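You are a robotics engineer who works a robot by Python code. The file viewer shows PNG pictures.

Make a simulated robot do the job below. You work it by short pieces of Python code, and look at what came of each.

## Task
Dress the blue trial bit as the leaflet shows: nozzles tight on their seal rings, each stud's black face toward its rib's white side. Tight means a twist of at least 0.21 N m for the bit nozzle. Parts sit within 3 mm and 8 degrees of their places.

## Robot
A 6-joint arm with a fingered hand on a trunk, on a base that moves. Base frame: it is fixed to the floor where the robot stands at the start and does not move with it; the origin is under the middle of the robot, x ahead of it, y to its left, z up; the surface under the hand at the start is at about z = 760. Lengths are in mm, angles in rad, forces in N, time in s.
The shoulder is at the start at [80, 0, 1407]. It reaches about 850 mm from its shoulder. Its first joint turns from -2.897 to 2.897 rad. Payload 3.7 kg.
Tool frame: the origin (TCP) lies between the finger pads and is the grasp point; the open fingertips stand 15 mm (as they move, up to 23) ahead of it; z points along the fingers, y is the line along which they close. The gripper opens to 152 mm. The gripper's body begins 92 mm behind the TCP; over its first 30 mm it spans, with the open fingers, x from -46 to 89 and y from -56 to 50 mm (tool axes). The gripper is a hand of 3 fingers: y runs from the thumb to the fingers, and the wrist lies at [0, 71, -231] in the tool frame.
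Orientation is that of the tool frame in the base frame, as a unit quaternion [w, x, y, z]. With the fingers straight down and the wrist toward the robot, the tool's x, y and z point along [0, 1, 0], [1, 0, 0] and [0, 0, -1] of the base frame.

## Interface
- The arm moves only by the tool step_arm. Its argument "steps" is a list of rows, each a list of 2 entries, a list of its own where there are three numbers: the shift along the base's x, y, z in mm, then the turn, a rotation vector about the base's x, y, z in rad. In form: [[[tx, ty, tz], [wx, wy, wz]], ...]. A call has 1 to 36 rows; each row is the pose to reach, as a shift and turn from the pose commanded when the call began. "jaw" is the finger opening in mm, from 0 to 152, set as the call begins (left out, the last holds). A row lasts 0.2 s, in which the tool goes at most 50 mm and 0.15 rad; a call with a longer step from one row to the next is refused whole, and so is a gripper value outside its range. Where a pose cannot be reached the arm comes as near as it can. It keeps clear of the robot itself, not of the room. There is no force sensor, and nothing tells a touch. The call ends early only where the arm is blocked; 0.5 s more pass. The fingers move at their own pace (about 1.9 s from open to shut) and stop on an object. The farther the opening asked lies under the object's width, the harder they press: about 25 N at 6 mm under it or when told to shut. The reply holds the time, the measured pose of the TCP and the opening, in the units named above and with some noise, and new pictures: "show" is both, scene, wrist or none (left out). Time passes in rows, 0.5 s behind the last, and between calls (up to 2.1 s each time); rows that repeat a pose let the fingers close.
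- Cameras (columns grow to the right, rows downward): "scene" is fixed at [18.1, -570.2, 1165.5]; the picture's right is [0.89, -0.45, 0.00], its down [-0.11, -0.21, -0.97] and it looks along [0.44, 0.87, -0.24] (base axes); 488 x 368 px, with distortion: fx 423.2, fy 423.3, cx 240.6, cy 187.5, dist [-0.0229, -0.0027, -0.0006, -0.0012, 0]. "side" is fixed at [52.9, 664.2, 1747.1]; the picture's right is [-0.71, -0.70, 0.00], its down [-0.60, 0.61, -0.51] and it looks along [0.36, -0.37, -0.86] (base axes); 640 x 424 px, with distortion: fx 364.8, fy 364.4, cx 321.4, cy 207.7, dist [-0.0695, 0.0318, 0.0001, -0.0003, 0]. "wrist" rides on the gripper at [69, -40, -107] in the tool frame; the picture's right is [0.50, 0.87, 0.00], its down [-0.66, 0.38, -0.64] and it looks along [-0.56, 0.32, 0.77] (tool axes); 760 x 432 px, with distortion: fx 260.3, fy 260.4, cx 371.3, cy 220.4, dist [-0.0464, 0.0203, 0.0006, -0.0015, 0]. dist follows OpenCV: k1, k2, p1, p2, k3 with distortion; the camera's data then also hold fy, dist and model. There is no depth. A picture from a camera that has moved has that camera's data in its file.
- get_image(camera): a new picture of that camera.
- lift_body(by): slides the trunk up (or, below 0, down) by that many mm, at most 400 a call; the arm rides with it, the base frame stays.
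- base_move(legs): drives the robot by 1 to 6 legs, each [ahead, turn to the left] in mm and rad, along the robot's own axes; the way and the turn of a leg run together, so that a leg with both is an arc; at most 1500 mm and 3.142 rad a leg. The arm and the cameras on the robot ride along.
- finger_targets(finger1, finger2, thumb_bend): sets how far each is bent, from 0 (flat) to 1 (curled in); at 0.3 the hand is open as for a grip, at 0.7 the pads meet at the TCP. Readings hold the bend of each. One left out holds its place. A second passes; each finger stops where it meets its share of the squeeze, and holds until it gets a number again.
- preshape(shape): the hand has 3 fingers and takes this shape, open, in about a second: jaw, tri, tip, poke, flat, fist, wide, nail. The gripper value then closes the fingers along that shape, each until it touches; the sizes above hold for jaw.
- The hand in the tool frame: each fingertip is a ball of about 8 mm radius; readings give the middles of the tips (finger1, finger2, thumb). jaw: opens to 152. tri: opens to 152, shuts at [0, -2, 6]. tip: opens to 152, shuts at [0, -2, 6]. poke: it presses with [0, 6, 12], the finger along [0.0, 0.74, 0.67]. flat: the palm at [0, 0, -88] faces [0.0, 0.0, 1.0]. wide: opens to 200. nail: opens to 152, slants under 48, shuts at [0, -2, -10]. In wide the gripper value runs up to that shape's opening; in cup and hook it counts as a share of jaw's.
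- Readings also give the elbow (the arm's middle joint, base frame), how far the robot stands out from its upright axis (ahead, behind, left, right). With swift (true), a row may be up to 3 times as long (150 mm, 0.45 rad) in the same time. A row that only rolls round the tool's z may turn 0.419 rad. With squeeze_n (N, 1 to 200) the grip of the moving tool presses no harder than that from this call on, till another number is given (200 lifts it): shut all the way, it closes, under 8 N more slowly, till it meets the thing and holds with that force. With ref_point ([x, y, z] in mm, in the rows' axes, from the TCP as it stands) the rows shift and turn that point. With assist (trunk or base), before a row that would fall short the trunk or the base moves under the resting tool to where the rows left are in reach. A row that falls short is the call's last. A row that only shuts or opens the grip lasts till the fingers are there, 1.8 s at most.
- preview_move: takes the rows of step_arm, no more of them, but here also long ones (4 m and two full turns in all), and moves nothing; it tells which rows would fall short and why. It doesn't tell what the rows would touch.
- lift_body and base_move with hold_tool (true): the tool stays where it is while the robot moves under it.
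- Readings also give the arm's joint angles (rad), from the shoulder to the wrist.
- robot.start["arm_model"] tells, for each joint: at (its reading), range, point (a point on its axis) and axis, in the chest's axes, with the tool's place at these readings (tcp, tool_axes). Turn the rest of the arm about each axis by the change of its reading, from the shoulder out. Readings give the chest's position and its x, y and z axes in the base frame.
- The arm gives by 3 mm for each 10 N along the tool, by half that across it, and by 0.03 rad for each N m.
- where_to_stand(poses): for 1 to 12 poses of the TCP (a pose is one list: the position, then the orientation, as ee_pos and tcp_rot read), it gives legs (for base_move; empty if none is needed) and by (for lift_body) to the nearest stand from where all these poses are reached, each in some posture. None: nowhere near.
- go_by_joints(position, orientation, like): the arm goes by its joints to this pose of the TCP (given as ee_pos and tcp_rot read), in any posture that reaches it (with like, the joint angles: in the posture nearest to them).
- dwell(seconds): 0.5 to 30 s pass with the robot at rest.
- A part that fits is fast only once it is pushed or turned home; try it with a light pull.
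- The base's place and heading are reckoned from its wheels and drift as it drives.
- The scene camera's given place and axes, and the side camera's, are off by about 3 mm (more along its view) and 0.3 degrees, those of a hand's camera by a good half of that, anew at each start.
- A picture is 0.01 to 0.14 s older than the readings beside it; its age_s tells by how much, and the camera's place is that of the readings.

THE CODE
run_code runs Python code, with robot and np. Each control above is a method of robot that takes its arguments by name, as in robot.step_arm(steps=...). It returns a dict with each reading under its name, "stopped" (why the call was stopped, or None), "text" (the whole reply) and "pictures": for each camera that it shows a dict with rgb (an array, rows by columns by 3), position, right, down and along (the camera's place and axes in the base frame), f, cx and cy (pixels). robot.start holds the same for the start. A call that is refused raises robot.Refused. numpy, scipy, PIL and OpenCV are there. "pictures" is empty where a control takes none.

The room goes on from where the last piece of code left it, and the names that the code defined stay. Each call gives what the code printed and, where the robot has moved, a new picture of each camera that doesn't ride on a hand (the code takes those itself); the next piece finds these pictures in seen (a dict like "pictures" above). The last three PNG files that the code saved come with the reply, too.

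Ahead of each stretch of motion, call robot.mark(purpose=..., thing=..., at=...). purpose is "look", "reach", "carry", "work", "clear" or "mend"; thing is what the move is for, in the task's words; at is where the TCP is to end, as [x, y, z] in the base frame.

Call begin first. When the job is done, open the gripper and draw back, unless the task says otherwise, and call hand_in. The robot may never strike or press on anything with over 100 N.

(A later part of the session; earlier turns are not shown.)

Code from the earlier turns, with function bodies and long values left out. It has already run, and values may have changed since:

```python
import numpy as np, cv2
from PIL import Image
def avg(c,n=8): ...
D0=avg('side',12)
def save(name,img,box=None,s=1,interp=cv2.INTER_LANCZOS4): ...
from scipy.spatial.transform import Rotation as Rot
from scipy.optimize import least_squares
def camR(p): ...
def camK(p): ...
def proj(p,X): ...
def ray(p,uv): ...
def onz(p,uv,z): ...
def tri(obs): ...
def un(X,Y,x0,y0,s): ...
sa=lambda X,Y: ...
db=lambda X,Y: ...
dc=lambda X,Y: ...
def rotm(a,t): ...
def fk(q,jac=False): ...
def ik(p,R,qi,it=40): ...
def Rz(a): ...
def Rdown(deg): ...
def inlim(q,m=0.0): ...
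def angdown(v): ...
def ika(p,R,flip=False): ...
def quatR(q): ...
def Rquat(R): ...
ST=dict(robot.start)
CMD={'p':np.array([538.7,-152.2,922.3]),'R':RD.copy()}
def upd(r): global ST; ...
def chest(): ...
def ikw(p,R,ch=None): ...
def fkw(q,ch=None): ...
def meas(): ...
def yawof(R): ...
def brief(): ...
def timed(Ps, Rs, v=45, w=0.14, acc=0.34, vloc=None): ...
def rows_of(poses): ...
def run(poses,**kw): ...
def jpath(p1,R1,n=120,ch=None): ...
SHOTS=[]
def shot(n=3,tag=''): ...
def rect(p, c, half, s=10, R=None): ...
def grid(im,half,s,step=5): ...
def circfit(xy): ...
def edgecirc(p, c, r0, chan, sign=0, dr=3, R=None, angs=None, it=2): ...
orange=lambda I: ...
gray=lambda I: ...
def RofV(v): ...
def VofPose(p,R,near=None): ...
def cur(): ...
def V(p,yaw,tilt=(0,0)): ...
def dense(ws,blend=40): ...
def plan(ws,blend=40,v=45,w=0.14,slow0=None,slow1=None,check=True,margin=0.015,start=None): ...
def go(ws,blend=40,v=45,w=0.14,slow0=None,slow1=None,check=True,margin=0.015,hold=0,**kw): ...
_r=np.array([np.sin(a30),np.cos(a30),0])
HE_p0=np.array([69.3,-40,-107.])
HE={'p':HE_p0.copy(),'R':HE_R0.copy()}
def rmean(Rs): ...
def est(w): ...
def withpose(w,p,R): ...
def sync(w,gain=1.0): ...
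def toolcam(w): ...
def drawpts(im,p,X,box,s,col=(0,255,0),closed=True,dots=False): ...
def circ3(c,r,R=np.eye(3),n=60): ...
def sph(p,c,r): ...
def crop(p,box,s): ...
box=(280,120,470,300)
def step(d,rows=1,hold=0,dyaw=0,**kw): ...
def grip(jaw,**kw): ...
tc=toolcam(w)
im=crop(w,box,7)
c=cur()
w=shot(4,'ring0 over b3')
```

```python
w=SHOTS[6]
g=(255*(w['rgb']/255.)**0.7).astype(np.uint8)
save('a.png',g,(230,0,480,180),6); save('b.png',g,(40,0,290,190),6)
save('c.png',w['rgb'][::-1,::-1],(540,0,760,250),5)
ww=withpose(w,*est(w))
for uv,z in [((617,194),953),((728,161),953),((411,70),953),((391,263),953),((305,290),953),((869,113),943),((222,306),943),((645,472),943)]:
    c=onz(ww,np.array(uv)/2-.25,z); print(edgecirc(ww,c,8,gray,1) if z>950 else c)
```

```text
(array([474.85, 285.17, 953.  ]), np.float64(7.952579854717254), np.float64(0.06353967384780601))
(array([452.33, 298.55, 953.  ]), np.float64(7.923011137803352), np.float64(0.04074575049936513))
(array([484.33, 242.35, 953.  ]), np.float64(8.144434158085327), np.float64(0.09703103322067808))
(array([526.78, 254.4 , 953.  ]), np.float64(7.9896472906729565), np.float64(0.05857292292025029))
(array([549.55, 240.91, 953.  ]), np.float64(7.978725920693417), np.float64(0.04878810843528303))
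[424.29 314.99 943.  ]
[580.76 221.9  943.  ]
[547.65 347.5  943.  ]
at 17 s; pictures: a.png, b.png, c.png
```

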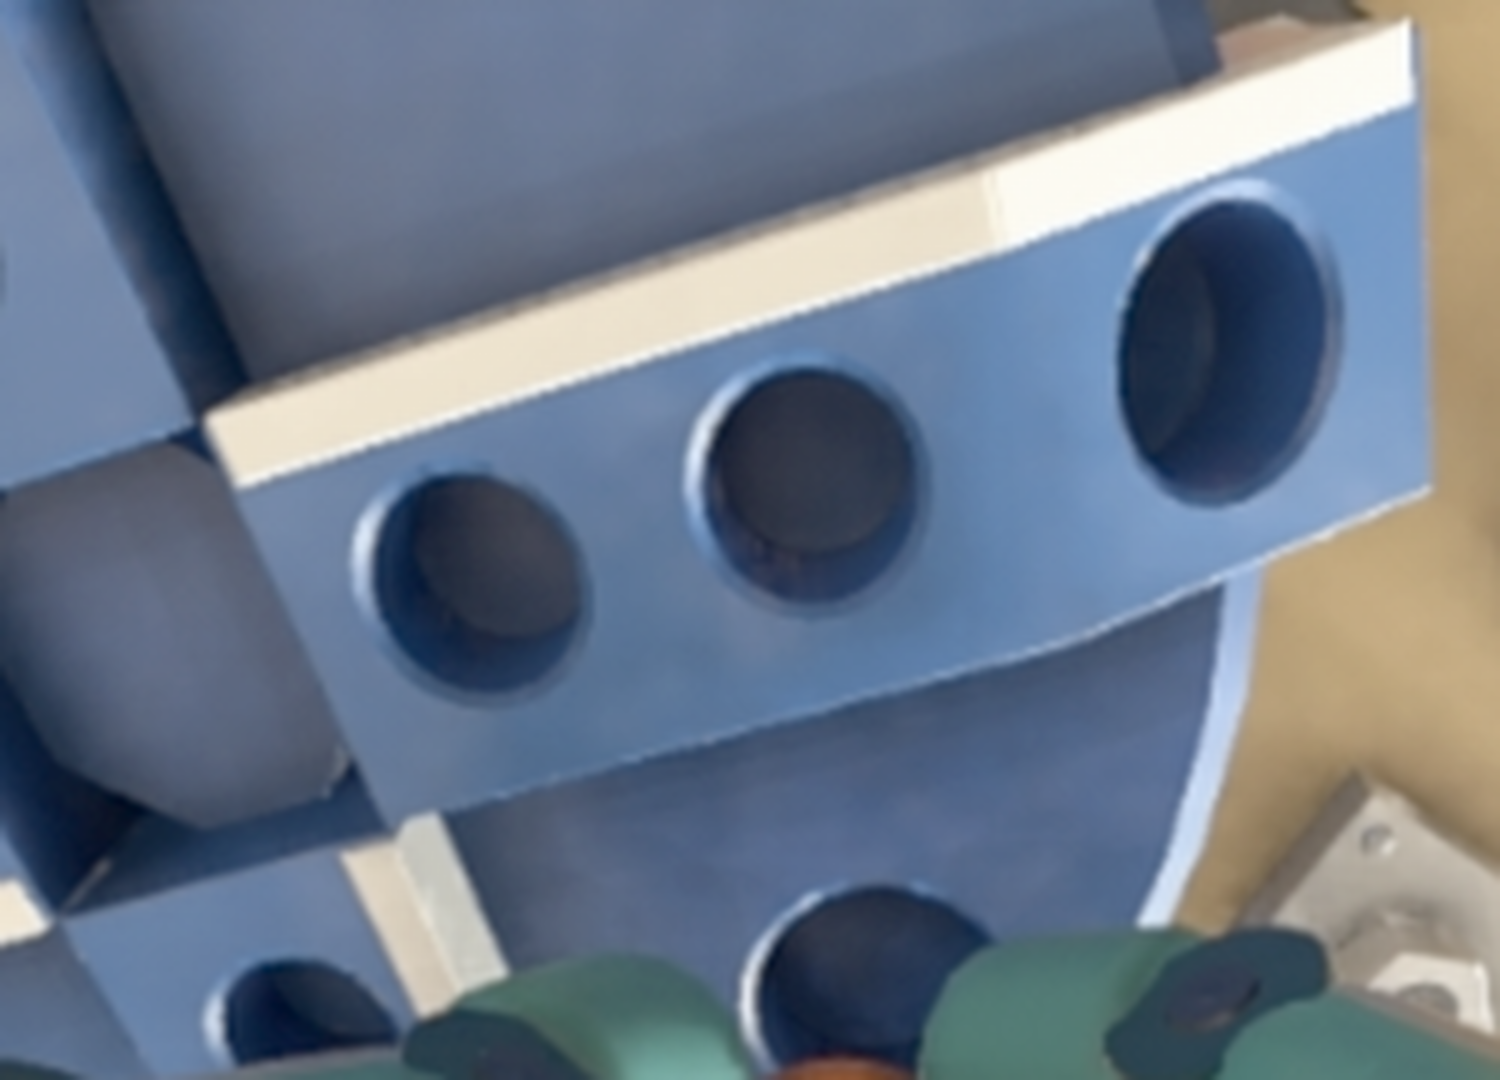

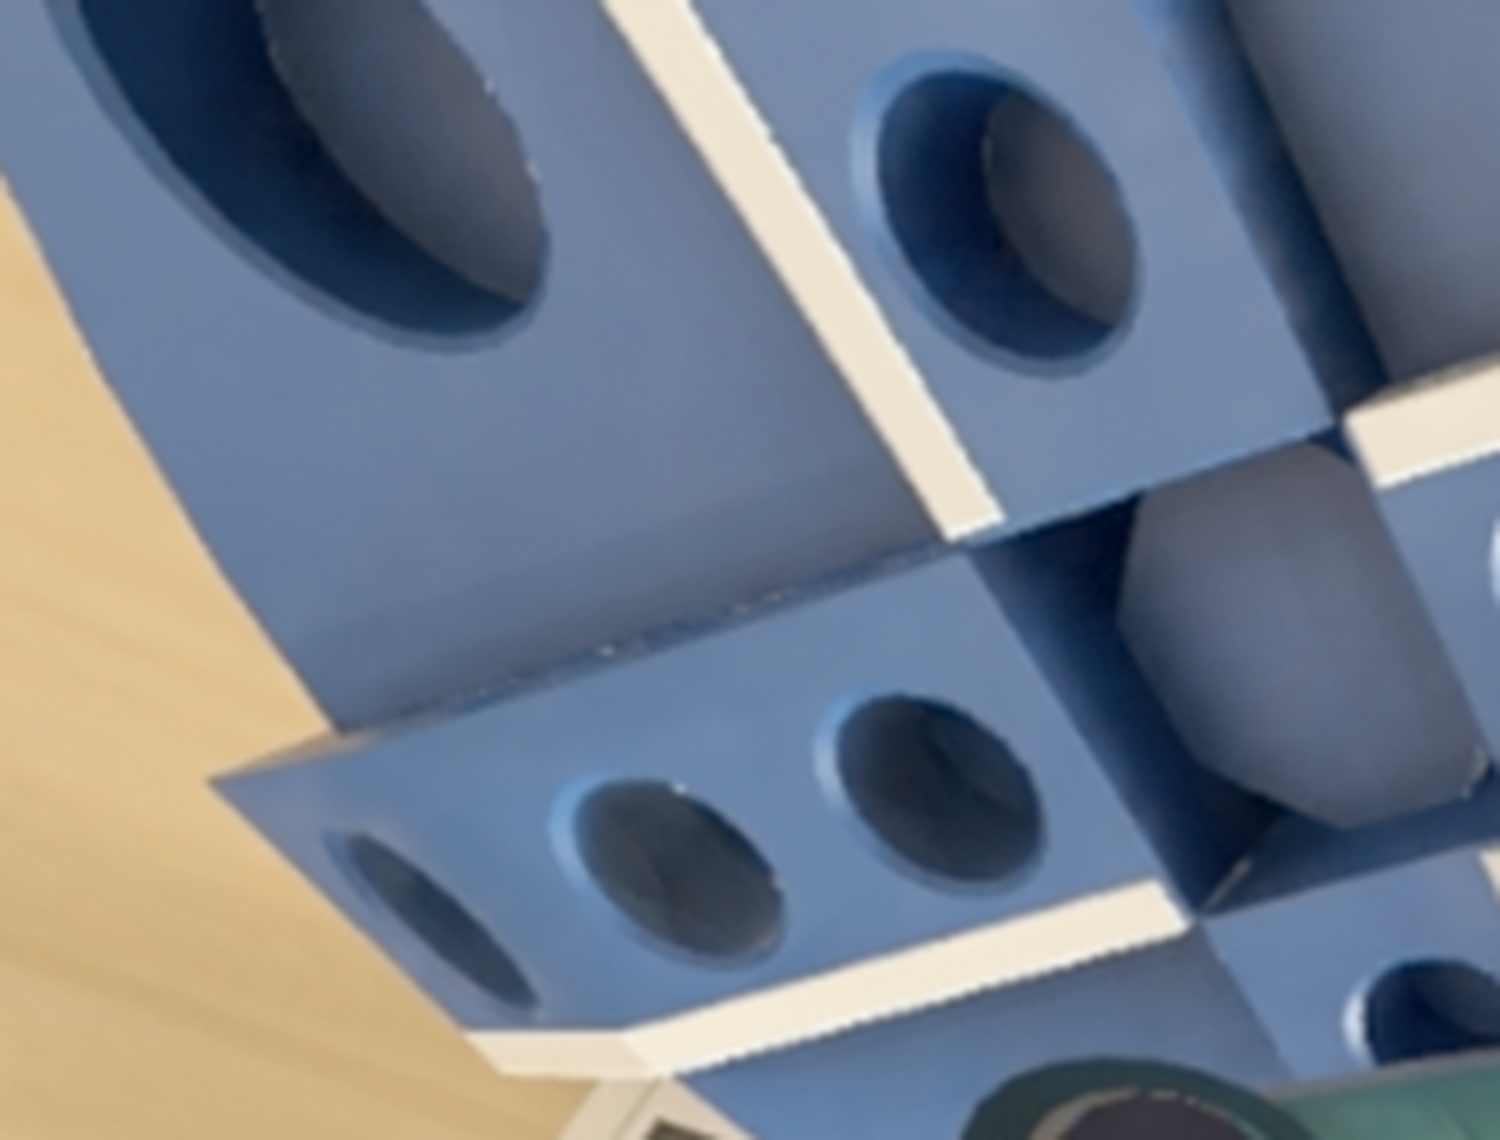

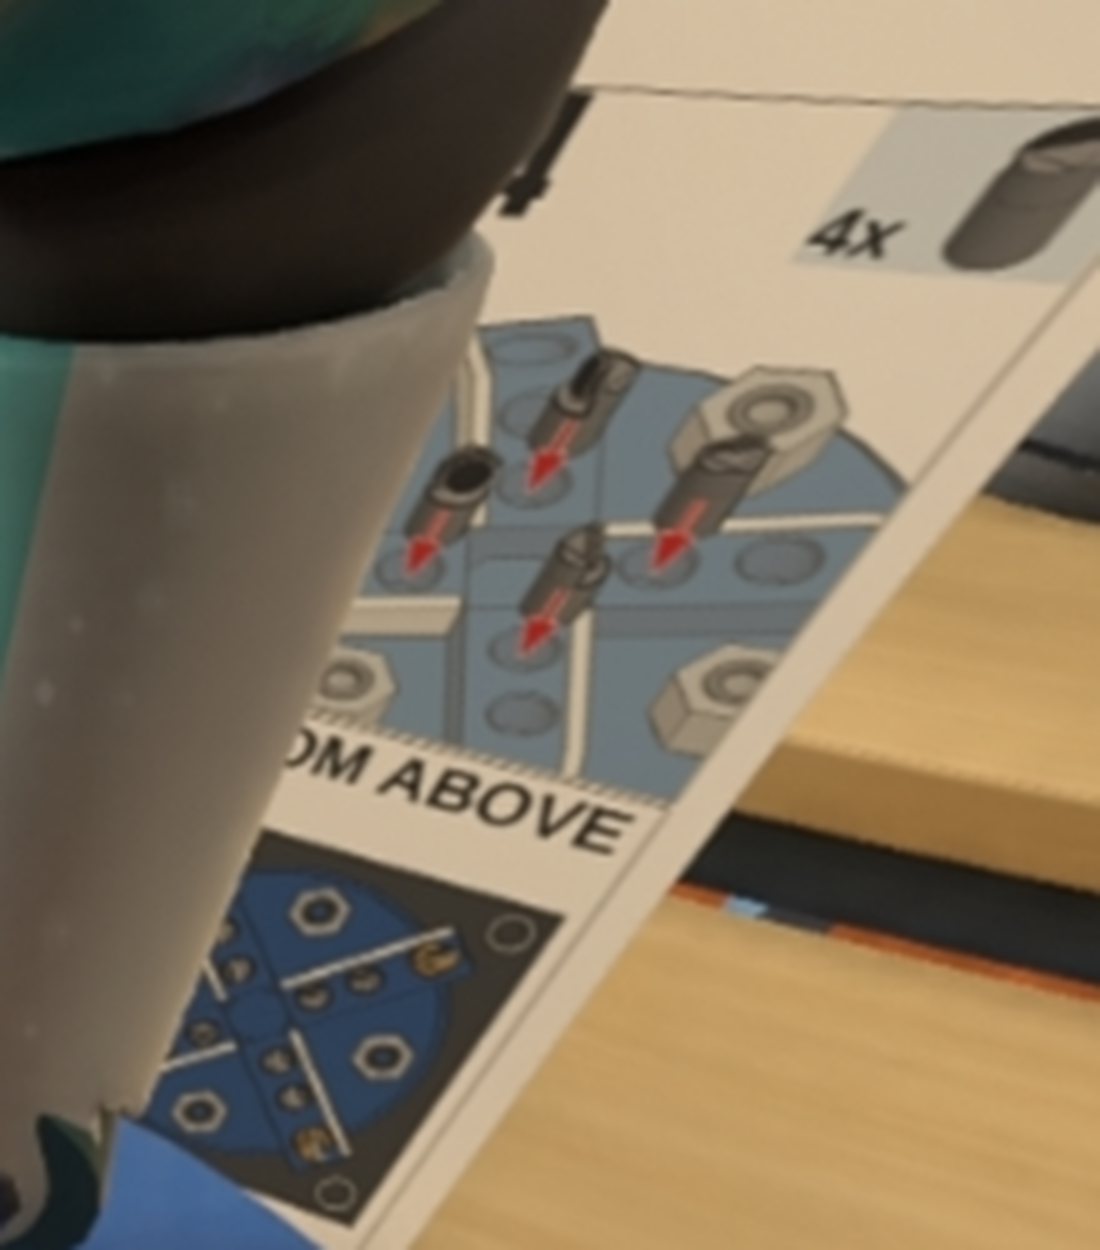

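```python
from scipy.ndimage import map_coordinates,gaussian_filter1d,gaussian_filter
# bit frame: origin in the middle of the rib tops; rib k along azimuth 90k; world azimuth of rib0 ~59
M={'ri0':32.,'ri1':31.,'ri2':32.,'ri3':29.5,'rm0':58.,'rm1':57.,'rm2':58.,'rm3':55.5,
   'so0':19.,'so1':19.,'so2':19.,'so3':19.,'x1':74.,'al':0.52,'rho':7.9,'rhog':9.6,'rb':72.,'hb':17.,'rhob':12.9,
   'w1':12.,'w2':16.,'w3':16.,'x0':17.,'se':38.,'zs':0.2,'yo':0.}
CH=1.0
def RZ(k): return Rz(k*np.pi/2)
def holeframe(m,name):
    t,k=name[0],int(name[1]); Q=RZ(k)
    if t=='i': return Q@[m['ri%d'%k],m['yo'],0],Q,m['rho']
    if t=='m': return Q@[m['rm%d'%k],m['yo'],0],Q,m['rho']
    if t=='o':
        T=rotm(np.array([0,1.,0]),m['al']); return Q@(np.array([m['x1'],m['yo'],0])+m['so%d'%k]*T[:,0]),Q@T,m['rhog']
    Q=Rz(k*np.pi/2+np.pi/4); return Q@[m['rb'],0,-m['hb']],Q,m['rhob']
HN=[t+str(k) for t in 'imob' for k in range(4)]
def feats(m):
    X=[];N=[];ids=[]
    for n in HN:
        c,Q,r=holeframe(m,n); a=np.linspace(0,2*np.pi,64 if n[0]=='b' else 40,endpoint=False)
        d=np.cos(a)[:,None]*Q[:,0]+np.sin(a)[:,None]*Q[:,1]
        X.append(c-CH*Q[:,2]+r*d); N.append(np.c_[d,np.cross(Q[:,2],d),np.tile(Q[:,2],(len(a),1))]); ids+=[n]*len(a)
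    T=rotm(np.array([0,1.,0]),m['al']); ex,ey,ez=np.eye(3)
    for k in range(4):
        Q=RZ(k)
        def add(P,nrm,tan,up,name):
            X.append(P@Q.T); N.append(np.tile(np.r_[Q@nrm,Q@tan,Q@up],(len(P),1))); ids.extend([name+str(k)]*len(P))
        s=np.linspace(.05,.95,24)[:,None]
        top=lambda y:np.array([m['x0'],y,m['zs']])+s*(m['x1']-m['x0'])*ex
        add(top(m['w1']),ey,ex,ez,'s'); add(top(m['w2']),-ey,ex,ez,'t')
        s2=np.linspace(.1,.9,14)[:,None]
        sl=lambda y:np.array([m['x1'],y,0])+m['zs']*T[:,2]+s2*m['se']*T[:,0]
        add(sl(m['w1']),ey,T[:,0],T[:,2],'u'); add(sl(m['w2']),-ey,T[:,0],T[:,2],'v')
    return np.vstack(X),np.vstack(N),np.array(ids)
def mkcam(w,pos,Rc):
    o=dict(w); o['position']=pos; o['right'],o['down'],o['along']=Rc; return o
def tobit(w,B):
    Q=Rz(B[3]); return mkcam(w,Q.T@(w['position']-B[:3]),camR(w)@Q)
def handmask(w):
    I=cv2.GaussianBlur(w['rgb'],(0,0),0.8).astype(np.float32); R,G,Bc=I[...,0],I[...,1],I[...,2]
    teal=(G>R*1.15+4)&(G>Bc*0.88)
    m=cv2.morphologyEx(teal.astype(np.uint8),cv2.MORPH_OPEN,np.ones((3,3),np.uint8))
    m=cv2.morphologyEx(m,cv2.MORPH_CLOSE,np.ones((9,9),np.uint8))
    return cv2.dilate(m,np.ones((5,5),np.uint8))>0
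def edges(cam,m,rng=3.0,skip=()):
    X,N,ids=feats(m); uv=proj(cam,X); t=proj(cam,X+.1*N[:,3:6])-uv; nn=proj(cam,X+.1*N[:,:3])-uv
    t/=np.linalg.norm(t,axis=1,keepdims=True); n=np.c_[-t[:,1],t[:,0]]; n*=np.sign((n*nn).sum(1))[:,None]
    v=cam['position']-X; v/=np.linalg.norm(v,axis=1,keepdims=True); up=(v*N[:,6:]).sum(1); inw=(v*N[:,:3]).sum(1)
    kind=np.array([i[0] for i in ids]); ish=np.isin(kind,list('imob'))
    ok=(uv[:,0]>5)&(uv[:,0]<754)&(uv[:,1]>4)&(uv[:,1]<426)&(up>0.35)&(((X-cam['position'])@cam['along'])>20)&~np.isin(ids,list(skip))
    ok&=~(ish&(inw>0.85*up))            # near chamfer hidden
    ok&=~(np.isin(kind,['t','v'])&(inw<0.02))   # white flank shows instead of the edge
    if 'mask' not in cam: cam['mask']=handmask(cam)
    ui=np.clip(np.round(uv).astype(int),0,[759,431]); ok&=~cam['mask'][ui[:,1],ui[:,0]]
    s=np.arange(-rng-1.5,rng+1.51,0.1); S=uv[:,None]+s[None,:,None]*n[:,None]
    I=cam['rgb'].astype(np.float32); pr=np.stack([map_coordinates(I[...,c],[S[...,1],S[...,0]],order=3,mode='nearest') for c in range(3)],-1)
    g=gaussian_filter1d(pr.mean(2),4,axis=1,order=1,mode='nearest')*10; g[:,:15]=0; g[:,-15:]=0
    j=g.argmax(1); gm=g.max(1); ok&=(j>16)&(j<len(s)-17)&(gm>5)
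    ar=np.arange(len(X)); lo=pr[ar,np.clip(j-14,0,len(s)-1)]; hi=pr[ar,np.clip(j+14,0,len(s)-1)]
    blue=lambda c:(c[:,2]>c[:,0]*1.15+3)&(c[:,2]>c[:,1]*1.12)
    ok&=np.where(ish,blue(hi)&(lo.mean(1)<100),blue(lo)&(hi.mean(1)>120))
    idx=np.where(ok)[0]; return idx,uv[idx]+s[j[idx]][:,None]*n[idx],n[idx]
def pert(cam,x): return mkcam(cam,cam['position']+x[:3],camR(cam)@Rot.from_rotvec(x[3:6]/100).as_matrix().T)
def fitone(cam,m,free=(),rngs=(5,3,2,1.5),skip=(),prior=(3,1.0),verbose=True):
    cam0=cam; m=dict(m); m0=dict(m); x=np.zeros(6+len(free)); 
    if 'mask' not in cam: cam['mask']=handmask(cam)
    for rg in rngs:
        idx,pt,n=edges(pert(cam0,x),m,rg,skip); Xf=feats(m)[0]
        def res(x):
            mm=dict(m0)
            for k,v in zip(free,x[6:]): mm[k]=m0[k]+v*(0.02 if k=='al' else 1)
            X=(feats(mm)[0] if free else Xf)[idx]
            return np.r_[((proj(pert(cam0,x),X)-pt)*n).sum(1),.3*x[:3]/prior[0],.3*x[3:6]/prior[1],x[6:]*.1]
        r=least_squares(res,x,loss='cauchy',f_scale=max(.25,rg/5)); x=r.x
        for k,v in zip(free,x[6:]): m[k]=m0[k]+v*(0.02 if k=='al' else 1)
    e=r.fun[:len(idx)]
    if verbose: print('fit n',len(idx),'mad %.3f'%np.median(np.abs(e)),'inl %.2f'%np.mean(np.abs(e)<.5),'dx',x[:6])
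    return pert(cam0,x),m,(idx,pt,n,e)
def showfit(cam,m,ed=None,box=(40,0,500,260),s=3,name='a.png'):
    im=crop(cam,box,s); X,N,ids=feats(m)
    for i in np.unique(ids):
        P_=X[ids==i]
        if ((P_-cam['position'])@cam['along']).min()>25: drawpts(im,cam,P_,box,s,closed=i[0] in 'imob')
    if ed is not None:
        for u,e in zip((ed[1]-box[:2]+.5)*s-.5,ed[3]): cv2.circle(im,(int(round(u[0])),int(round(u[1]))),1,(255,0,0) if abs(e)>.5 else (255,255,0),-1)
    if name: Image.fromarray(im).save(name)
    return im
BIT=np.array([501.0,269.6,953,np.radians(59.3)])
cb=tobit(withpose(w,*est(w)),BIT)
for uv in [(538,162),(530,141),(797,80),(793,57),(932,33),(930,8),(936,163),(820,212),(590,275)]:
    print(uv,onz(cb,np.array(uv)/2-.25,0))
showfit(cb,M)
```

```text
(538, 162) [-11.    16.08   0.  ]
(530, 141) [-15.17  16.43  -0.  ]
(797, 80) [-11.29  73.95   0.  ]
(793, 57) [-15.23  73.92   0.  ]
(932, 33) [-12.35 100.75   0.  ]
(930, 8) [-16.28 100.51  -0.  ]
(936, 163) [ 11.31 100.73  -0.  ]
(820, 212) [15.34 74.12  0.  ]
(590, 275) [15.71 16.08  0.  ]
at 17 s; pictures: a.png
```

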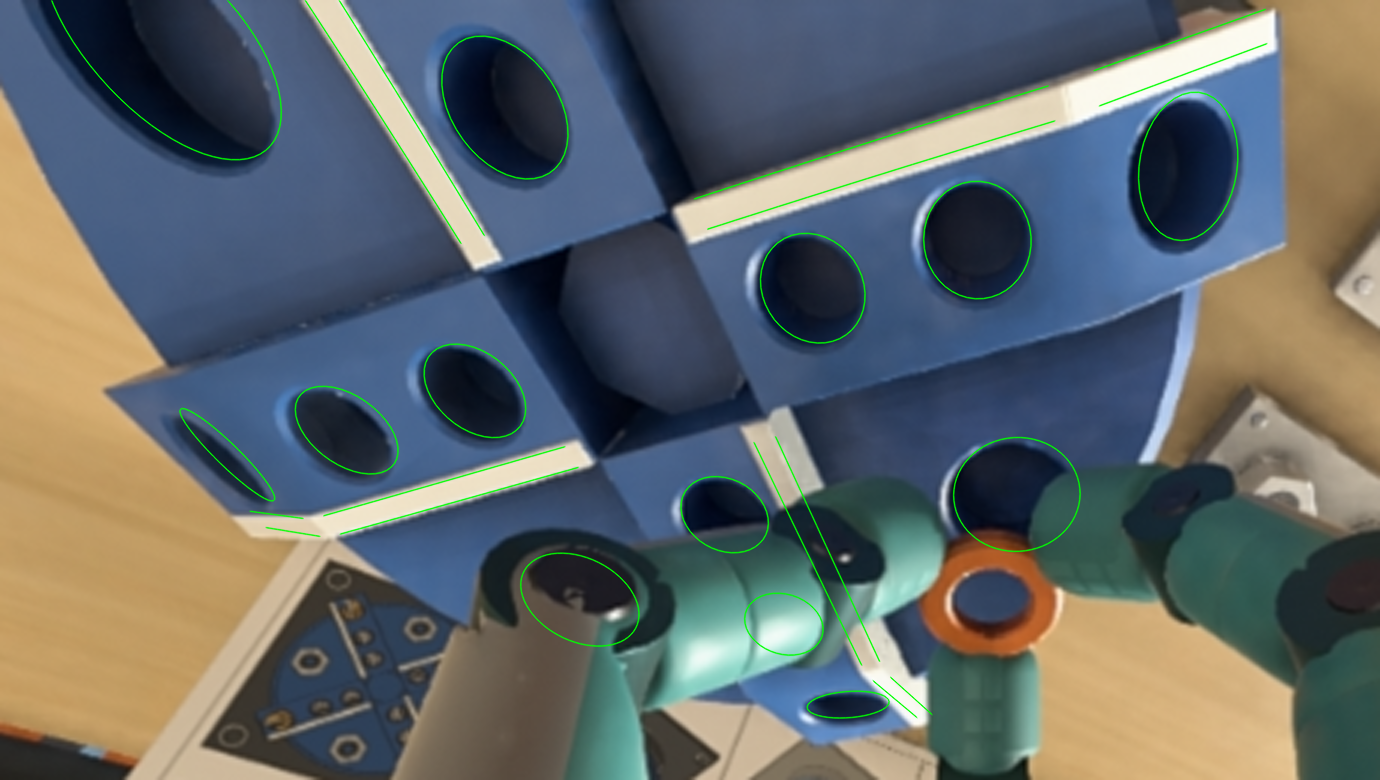

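```python
M.update(w1=11.2,w2=15.4,x0=16,al=0.47,hb=16)
free=[k for k in M if k not in('se','x0','zs','rm0','rm2','so2')]
cf,M1,ed=fitone(cb,M,free,rngs=(5,4,3,2,1.5),skip=('m0','b3'),prior=(1.0,.3))
print({k:round(v,3) for k,v in M1.items()})
showfit(cf,M1,ed)
```

```text
fit n 450 mad 0.088 inl 0.93 dx [-0.54 -0.26  0.03  0.35 -0.23  0.01]
{'ri0': np.float64(32.303), 'ri1': np.float64(30.326), 'ri2': np.float64(32.292), 'ri3': np.float64(30.322), 'rm0': 58.0, 'rm1': np.float64(56.74), 'rm2': 58.0, 'rm3': np.float64(56.845), 'so0': np.float64(18.925), 'so1': np.float64(16.932), 'so2': 19.0, 'so3': np.float64(19.0), 'x1': np.float64(73.778), 'al': np.float64(0.446), 'rho': np.float64(8.002), 'rhog': np.float64(9.457), 'rb': np.float64(70.607), 'hb': np.float64(13.789), 'rhob': np.float64(12.635), 'w1': np.float64(11.155), 'w2': np.float64(16.095), 'w3': np.float64(16.0), 'x0': 16, 'se': 38.0, 'zs': 0.2, 'yo': np.float64(-0.003)}
at 17 s; pictures: a.png
```

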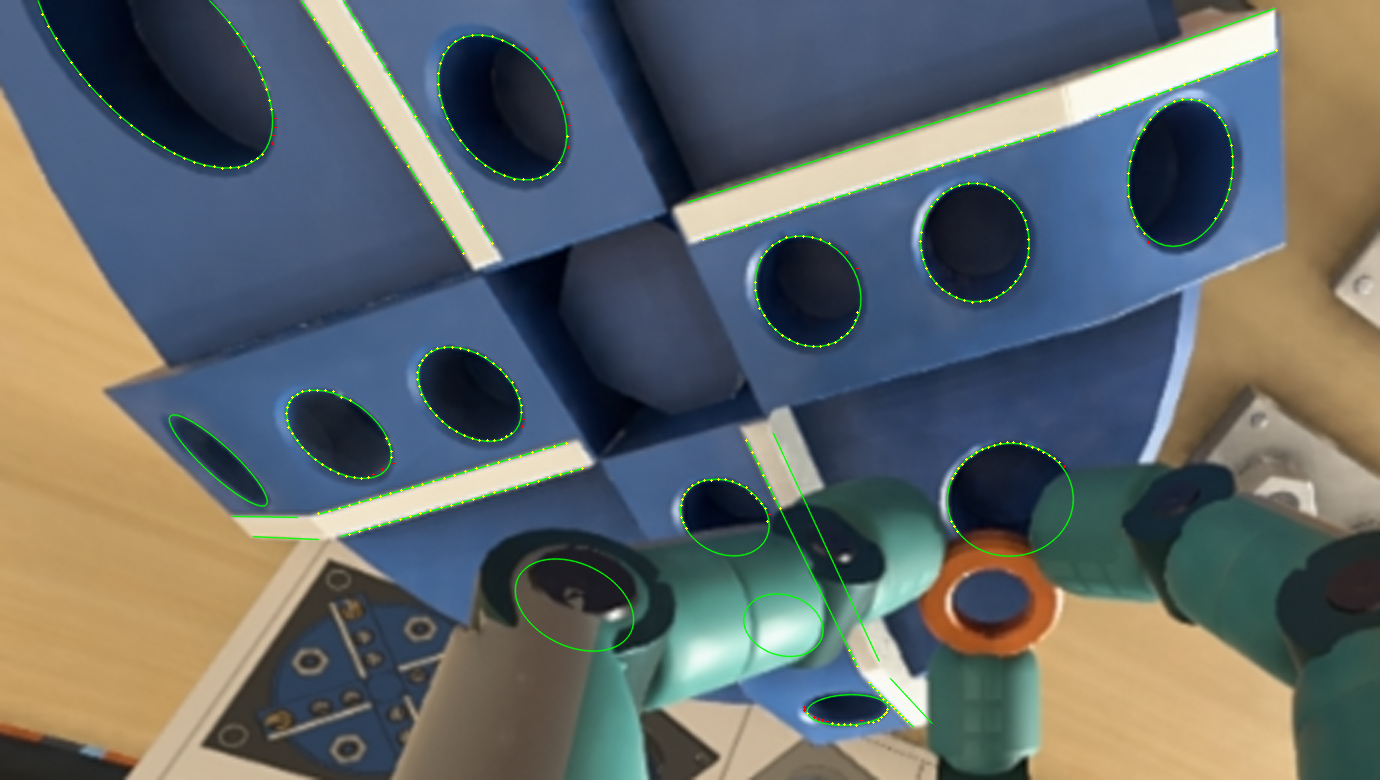

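```python
def ringsdf(cam,uv,c,Q,Ro,Ri,t,rc):
    d=ray(cam,uv); s0=((c-cam['position'])*d).sum(1); s=s0[:,None]+np.arange(-16,16,0.1)
    X=(cam['position']+s[...,None]*d[:,None]-c)@Q
    a=np.abs(np.hypot(X[...,0],X[...,1])-(Ro+Ri)/2)-((Ro-Ri)/2-rc); b=np.abs(X[...,2])-(t/2-rc)
    return (np.hypot(np.maximum(a,0),np.maximum(b,0))+np.minimum(np.maximum(a,b),0)-rc).min(1)
def ringedges(cam,c,inner=True):
    u0=proj(cam,c); f=260/((c-cam['position'])@cam['along']); I=cam['rgb'].astype(np.float32)
    A=np.radians(np.arange(0,360,5)); D=np.c_[np.cos(A),np.sin(A)]; rr=np.arange(2*f,16*f,0.1); S=u0+rr[None,:,None]*D[:,None]
    pr=np.stack([map_coordinates(I[...,k],[S[...,1],S[...,0]],order=3,mode='nearest') for k in range(3)],-1)
    sat=(pr[...,0]-pr[...,1])/(pr[...,0]+20); isr=sat>0.27; pts=[];kind=[]
    for i in range(len(A)):
        j=np.where(isr[i])[0]
        if len(j)<15: continue
        for jj,sg,kd in ((j[-1],1,1),(j[0],-1,0)):
            if kd==0 and not inner: continue
            if jj<25 or jj>len(rr)-26: continue
            a=pr[i,jj-sg*20]; b=pr[i,jj+sg*22]
            if b[1]>b[0]*1.15 and b[1]>b[2]*.9: continue     # finger
            seg=pr[i,jj-20:jj+21]; al=((seg-b)@(a-b))/((a-b)@(a-b))
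            if al.max()>1.35 or al.min()<-.35 or np.linalg.norm(a-b)<50: continue
            k=np.where((al[:-1]-.5)*(al[1:]-.5)<0)[0]
            if len(k)!=1: continue
            k=k[0]; x=k+(al[k]-.5)/(al[k]-al[k+1]); pts.append(u0+(rr[jj-20]+.1*x)*D[i]); kind.append(kd)
    return np.array(pts),np.array(kind)
# rings on their posts: shots 2,3,4 -> shape
dv=np.array([-np.sin(np.radians(14.4)),np.cos(np.radians(14.4)),0])
obs=[]
for si in (2,3,4):
    cam=withpose(SHOTS[si],*est(SHOTS[si]))
    for k in (0,1,2):
        c=np.array([365.2,450.8,781])+60*k*dv
        pts,_=ringedges(cam,c,False); obs.append((si,k,cam,pts))
def res(x):
    out=[]
    for si,k,cam,pts in obs:
        c=x[6+3*(si-2):9+3*(si-2)]+60*k*np.array([-np.sin(x[3]),np.cos(x[3]),0])
        out.append(ringsdf(cam,pts,c,np.eye(3),x[0],6.5,x[1],x[2]))
    return np.r_[np.concatenate(out),x[4],x[5]]
r=least_squares(res,np.r_[12.2,4.5,1.2,np.radians(14.4),0,0,np.tile([365.2,450.8,781],3)],loss='cauchy',f_scale=.15,diff_step=None,x_scale=[1,1,1,.01,1,1]+[1]*9)
print(r.x,np.median(np.abs(r.fun)),[len(o[3]) for o in obs])
RG=r.x[:3].copy()
for si in (2,3,4):
    p_,R_=est(SHOTS[si]); print('in tool',R_.T@(r.x[6+3*(si-2):9+3*(si-2)]-p_))
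tc=toolcam(SHOTS[6]); pts,kd=ringedges(tc,np.array([1,0,4.]))
def res2(x): return np.r_[ringsdf(tc,pts,x[:3],Rot.from_rotvec([x[3],x[4],0]).as_matrix(),RG[0],x[5],RG[1],RG[2]),x[3]*.3,x[4]*.3]
r2=least_squares(res2,[1,0,4,0,0,6.8],loss='cauchy',f_scale=.15); print(r2.x,np.median(np.abs(r2.fun)))
bx=(335,165,405,230); im=crop(tc,bx,16); drawpts(im,dict(tc),onz(tc,pts,0),bx,16,dots=True); Image.fromarray(im).save('a.png')
```

```text
[ 12.23   3.32  -3.1    0.25  -0.    -0.   365.17 449.41 781.28 365.34 450.89 780.42 365.15 450.78 780.21] 0.09593178335923458 [71, 51, 37, 63, 30, 19, 67, 27, 31]
in tool [-2.22  3.91 44.45]
in tool [1.16 3.17 6.1 ]
in tool [0.68 0.25 5.34]
[ 1.81  0.11  4.3   0.04 -0.02  6.85] 0.07535072086079353
at 17 s; pictures: a.png
```

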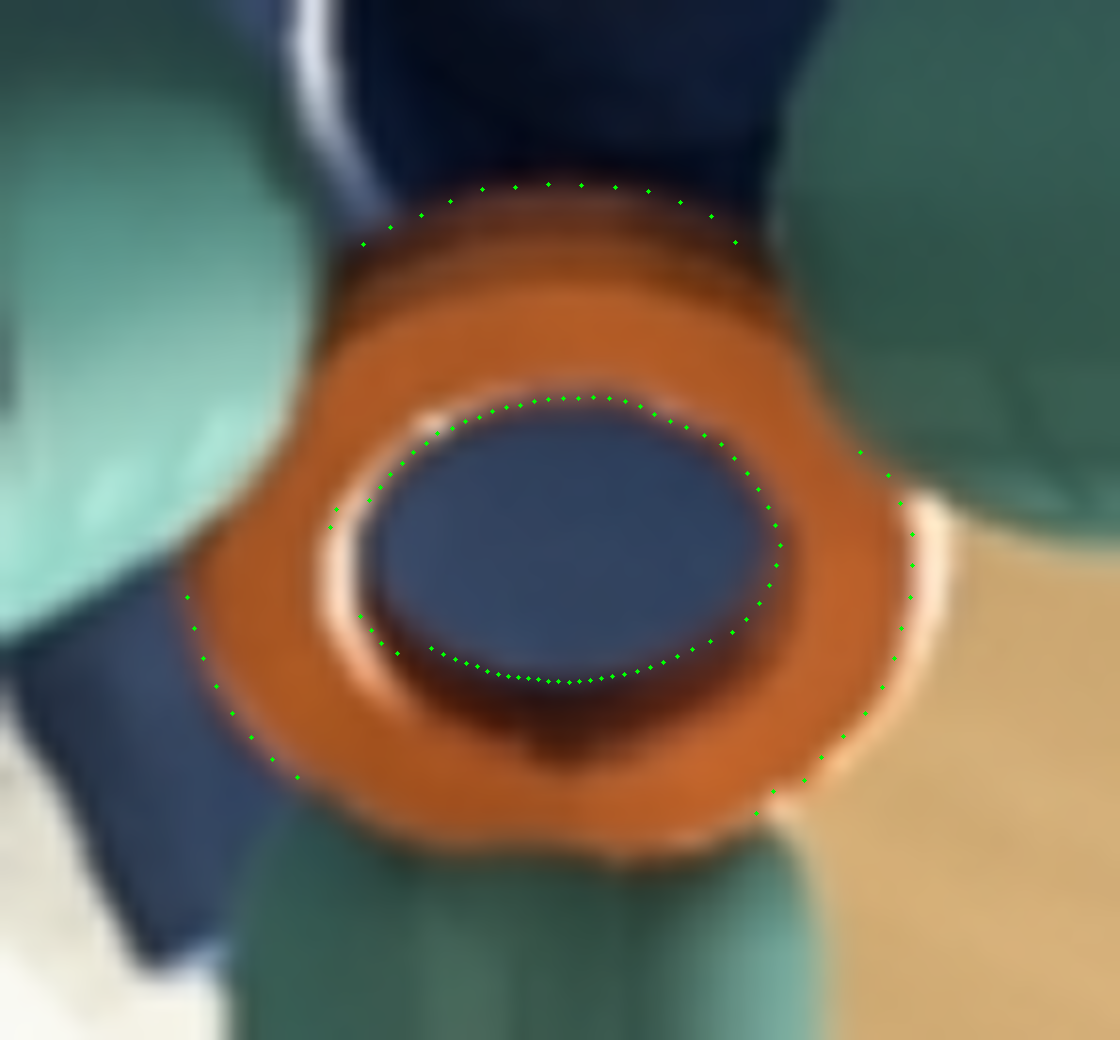

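```python
bx=(340,168,400,226)
ims=[crop(SHOTS[i],bx,12) for i in (4,6)]
Image.fromarray(np.hstack(ims)).save('a.png')
for i,rows in ((4,(197,198,199,200)),(6,(200,201,202,203))):
    for y in rows[1:3]:
        print(i,y,'L',[(x,)+tuple(int(v) for v in SHOTS[i]['rgb'][y,x]) for x in range(342,350)])
        print(i,y,'R',[(x,)+tuple(int(v) for v in SHOTS[i]['rgb'][y,x]) for x in range(389,398)])
s=avg('scene',8); save('b.png',s['rgb'],(215,140,295,205),14)
```

```text
4 198 L [(342, 143, 127, 109), (343, 145, 126, 107), (344, 149, 121, 98), (345, 155, 108, 77), (346, 159, 92, 51), (347, 175, 93, 43), (348, 192, 102, 48), (349, 196, 103, 48)]
4 198 R [(389, 226, 129, 72), (390, 228, 132, 75), (391, 231, 141, 88), (392, 217, 146, 101), (393, 174, 129, 97), (394, 151, 127, 103), (395, 147, 131, 111), (396, 147, 133, 113), (397, 148, 133, 114)]
4 199 L [(342, 145, 130, 111), (343, 147, 128, 108), (344, 153, 123, 100), (345, 156, 107, 75), (346, 163, 93, 51), (347, 182, 98, 48), (348, 196, 105, 51), (349, 198, 105, 50)]
4 199 R [(389, 226, 131, 75), (390, 228, 133, 78), (391, 232, 143, 90), (392, 220, 149, 104), (393, 176, 131, 99), (394, 154, 130, 106), (395, 149, 133, 113), (396, 148, 133, 114), (397, 148, 134, 114)]
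6 201 L [(342, 67, 100, 108), (343, 47, 72, 86), (344, 51, 67, 84), (345, 72, 69, 79), (346, 101, 71, 65), (347, 123, 68, 42), (348, 148, 78, 37), (349, 161, 83, 36)]
6 201 R [(389, 184, 95, 42), (390, 174, 92, 45), (391, 177, 111, 74), (392, 232, 188, 159), (393, 254, 229, 200), (394, 211, 180, 142), (395, 197, 161, 114), (396, 201, 164, 112), (397, 201, 165, 112)]
6 202 L [(342, 45, 68, 84), (343, 48, 67, 88), (344, 57, 69, 92), (345, 71, 69, 85), (346, 100, 73, 73), (347, 125, 71, 50), (348, 148, 77, 39), (349, 160, 82, 35)]
6 202 R [(389, 184, 95, 43), (390, 175, 94, 46), (391, 182, 117, 79), (392, 236, 191, 161), (393, 252, 226, 194), (394, 205, 174, 134), (395, 196, 161, 113), (396, 201, 165, 112), (397, 203, 166, 113)]
at 17 s; pictures: a.png, b.png
```

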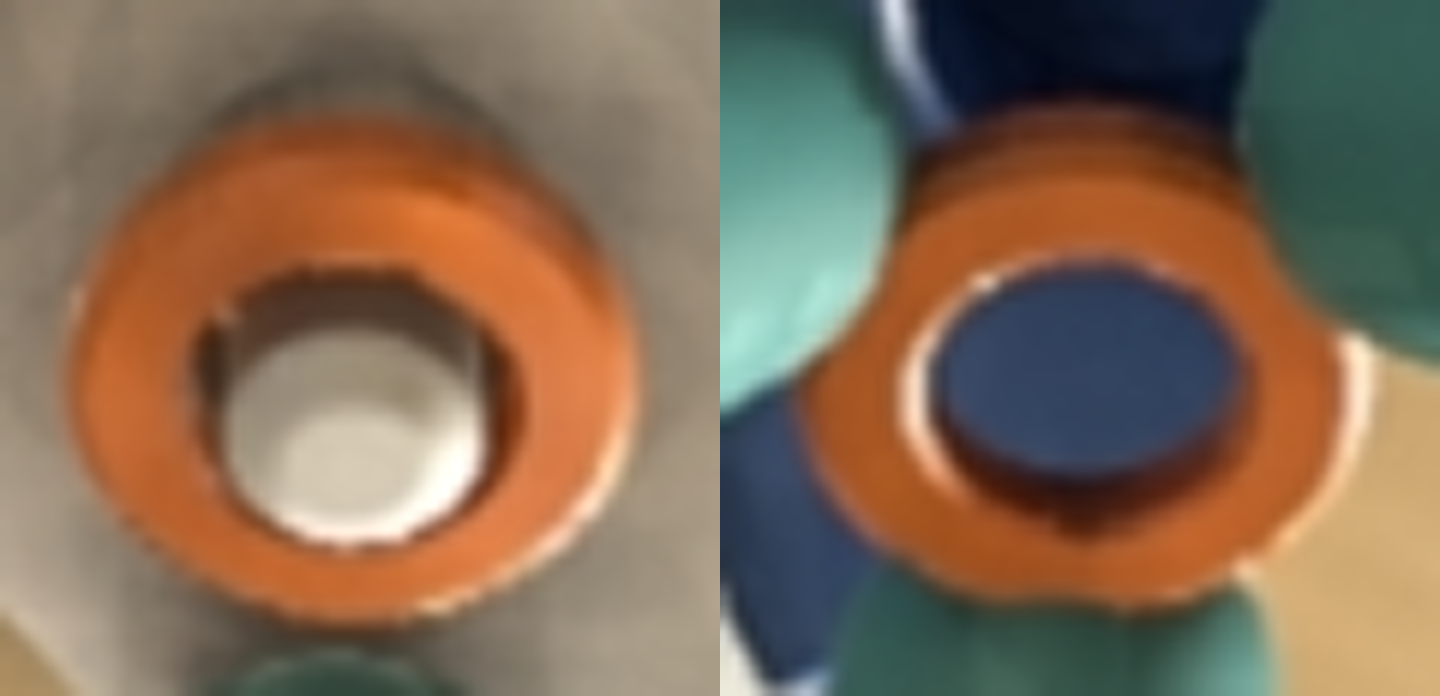

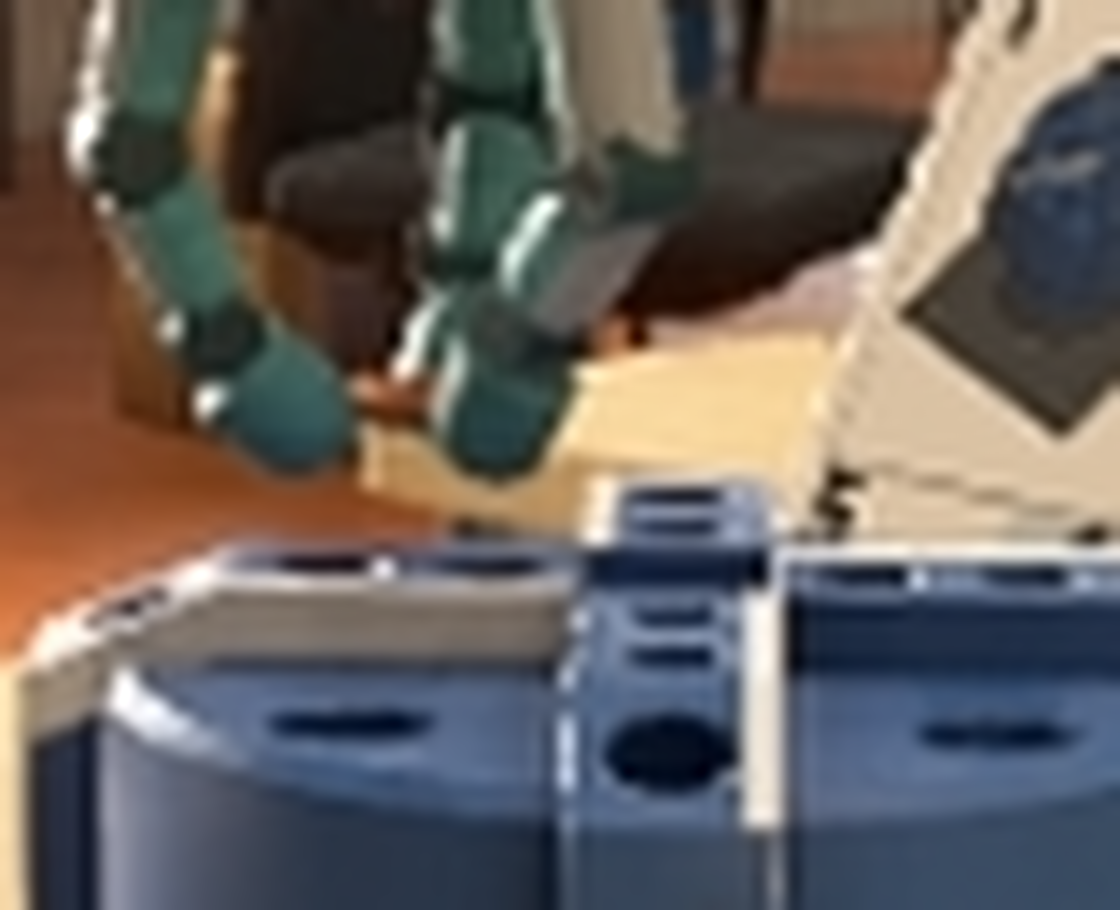

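```python
LEN=[k for k in M1 if k not in('al',)]
def scaled(m,s): return {k:(v*s if k in LEN else v) for k,v in m.items()}
M2=dict(M1); M2.update(rm0=58.7,rm2=58.7,so2=M1['so0'],so3=M1['so1'])
# side camera: centroids of dark holes
I=D0['rgb'].astype(np.float32).mean(2)
pts={'b2':(628,650),'b1':(553,420),'b0':(272,480),'b3':(335,712),'i2':(539,520),'m2':(614,504),'i3':(421,470),'m3':(406,412),'i0':(349,559),'m0':(272,575),'i1':(465,610),'m1':(485,676)}
pts={'b1':(628,650),'b2':(553,420),'b3':(272,480),'b0':(335,712),**{k:v for k,v in pts.items() if k[0]!='b'}}
W={}
for n,uv in pts.items():
    z=938.5 if n[0]=='b' else 952.5
    c,r_,e=edgecirc(D0,onz(D0,dc(*uv),z),12.5 if n[0]=='b' else 8,lambda I:I[...,2],1,dr=4); W[n]=c; print(n,c,round(r_,2),round(e,2))
for a,b,ref in [('b0','b2',2*M1['rb']),('b1','b3',2*M1['rb']),('m1','m3',2*56.8),('i0','i2',64.6),('i1','i3',60.65),('m0','m2',117.4)]:
    d=np.linalg.norm(W[a]-W[b]); print(a,b,round(d,2),round(d/ref,4))
cs=[edgecirc(D0,onz(D0,db(*uv),780),12,orange,-1,dr=4)[0] for uv in [(744,833),(697,904),(649,980),(597,1056)]]; print(np.linalg.norm(cs[0]-cs[3])/3)
cam6=withpose(w,*est(w)); 
for s in (1,1.01,1.02,1.03):
    b=holeframe(M1,'b0')[0]; u=proj(cf,b); d=np.linalg.norm(b-cf['position'])*s
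    X=cam6['position']+ray(cam6,u)*d
    c0=withpose(SHOTS[0],*est(SHOTS[0])); print(s,X,edgecirc(c0,onz(c0,(92,95),X[2]-1),12.9,gray,1))
```

```text
b1 [436.35 247.54 938.5 ] 12.59 0.24
b2 [524.22 194.57 938.5 ] 12.75 0.24
b3 [576.26 282.61 938.5 ] 12.67 0.34
b0 [488.93 334.17 938.5 ] 12.78 0.19
i2 [489.71 236.64 952.5 ] 8.13 0.3
m2 [476.5  212.78 952.5 ] 8.46 0.22
i3 [533.5  250.36 952.5 ] 8.71 0.46
m3 [556.02 236.   952.5 ] 8.06 0.31
i0 [522.9  293.24 952.5 ] 8.4 0.24
m0 [536.75 316.71 952.5 ] 8.15 0.33
i1 [479.91 281.03 952.5 ] 8.06 0.26
m1 [456.48 294.5  952.5 ] 7.89 0.18
b0 b2 143.99 1.0196
b1 b3 144.23 1.0214
m1 m3 115.46 1.0163
i0 i2 65.62 1.0158
i1 i3 61.75 1.0181
m0 m2 120.13 1.0233
60.31890921117338
1 [483.87 338.07 939.06] (array([483.78, 338.84, 938.06]), np.float64(12.687470400897965), np.float64(0.0536583027362445))
1.01 [484.39 338.63 937.67] (array([485.18, 338.44, 936.67]), np.float64(12.801352265505415), np.float64(0.05808887006139596))
1.02 [484.91 339.18 936.27] (array([486.58, 338.03, 935.27]), np.float64(12.911176656191023), np.float64(0.05738429724428684))
1.03 [485.42 339.74 934.87] (array([487.97, 337.63, 933.87]), np.float64(13.025373954261823), np.float64(0.07529070672315452))
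at 17 s; pictures: none, as the robot has not moved
```

```python
M=scaled(M2,1.02); M.update(ri0=33,ri2=33,ri1=31,ri3=31,rm0=60,rm2=60,rm1=58,rm3=58,rb=72,hb=14,yo=0,zs=0.2)
BIT=np.array([502.4,269.6,950.6,np.radians(59.3)])
def locate(w,skip=(),rngs=(6,4,2.5,1.5),pose=None,show=None,m=None):
    # tool pose in the world as seen against the bit
    p,R=est(w) if pose is None else pose
    cb=tobit(withpose(w,p,R),BIT); cf,_,ed=fitone(cb,m or M,(),rngs,skip,prior=(4,1.5))
    Q=Rz(BIT[3]); Rc=camR(cf)@Q.T; Rt=Rc.T@HE['R']; pt=Q@cf['position']+BIT[:3]-Rt@HE['p']
    w['cb']=cf; w['ed']=ed; w['loc']=(pt,Rt)
    if show: showfit(cf,m or M,ed,box=(0,0,760,300),s=2,name=show)
    return pt,Rt
def holeW(n):
    c,Q,r=holeframe(M,n); B=Rz(BIT[3]); return B@c+BIT[:3],B@Q
pt,Rt=locate(w,skip=('m0','b3')); pe,Re=est(w); print(pt,pe,Rot.from_matrix(Rt@Re.T).as_rotvec().round(4).tolist(),Rt[:,2].round(4).tolist())
tc=toolcam(w); held=onz(tc,(369.65,198.7),5.2); print('held',held)
b=holeW('b0')[0]; print('bore',b)
goal=b+[0,0,14.5]; d=goal-(pt+Rt@held); print('d',d)
robot.mark(purpose='carry',thing='seal ring',at=[float(x) for x in pt+d])
c=cur(); go([c+np.r_[d[0],d[1],d[2]*.4,0,0,0],c+np.r_[d,0,0,0]],blend=5,v=12)
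w=shot(3,'ring0 at b0'); pt,Rt=locate(w,skip=('m0','b3'),show='a.png'); print(pt,est(w)[0],Rt[:,2].round(4).tolist(),'ring-bore',pt+Rt@held-b)
im=showfit(w['cb'],M,w['ed'],box=(300,130,440,260),s=9,name='b.png')
s=avg('scene',6); save('c.png',s['rgb'],(215,140,295,205),14)
```

```text
fit n 448 mad 0.094 inl 0.93 dx [-0.37  0.02  0.16  0.26 -0.27  0.01]
[489.95 337.59 971.85] [490.25 337.51 971.54] [0.0037, 0.0009, 0.0001] [-0.0032, 0.0038, -1.0]
held [1.14 0.43 5.2 ]
bore [484.62 339.37 936.6 ]
d [ -4.11   1.63 -15.55]
t 18.2 p [484.6 338.7 956.7] yaw 104.6 z [-0.004, -0.001, -1.0] d [ 1.71  1.07 -2.75] w 20.6 q [1.344, 0.183, 0.0, 1.674, -0.667, -1.616, -1.97] stop None chest [89.7, 338.6, 1477.0]
shot 7 ring0 at b0
fit n 396 mad 0.094 inl 0.95 dx [-0.38 -0.06  0.77  0.06 -0.22  0.14]
[484.49 339.17 957.91] [484.64 339.21 956.98] [-0.0023, 0.0027, -1.0] ring-bore [-1.34 -0.06 16.11]
at 18 s; pictures: scene, side, a.png, b.png, c.png
```

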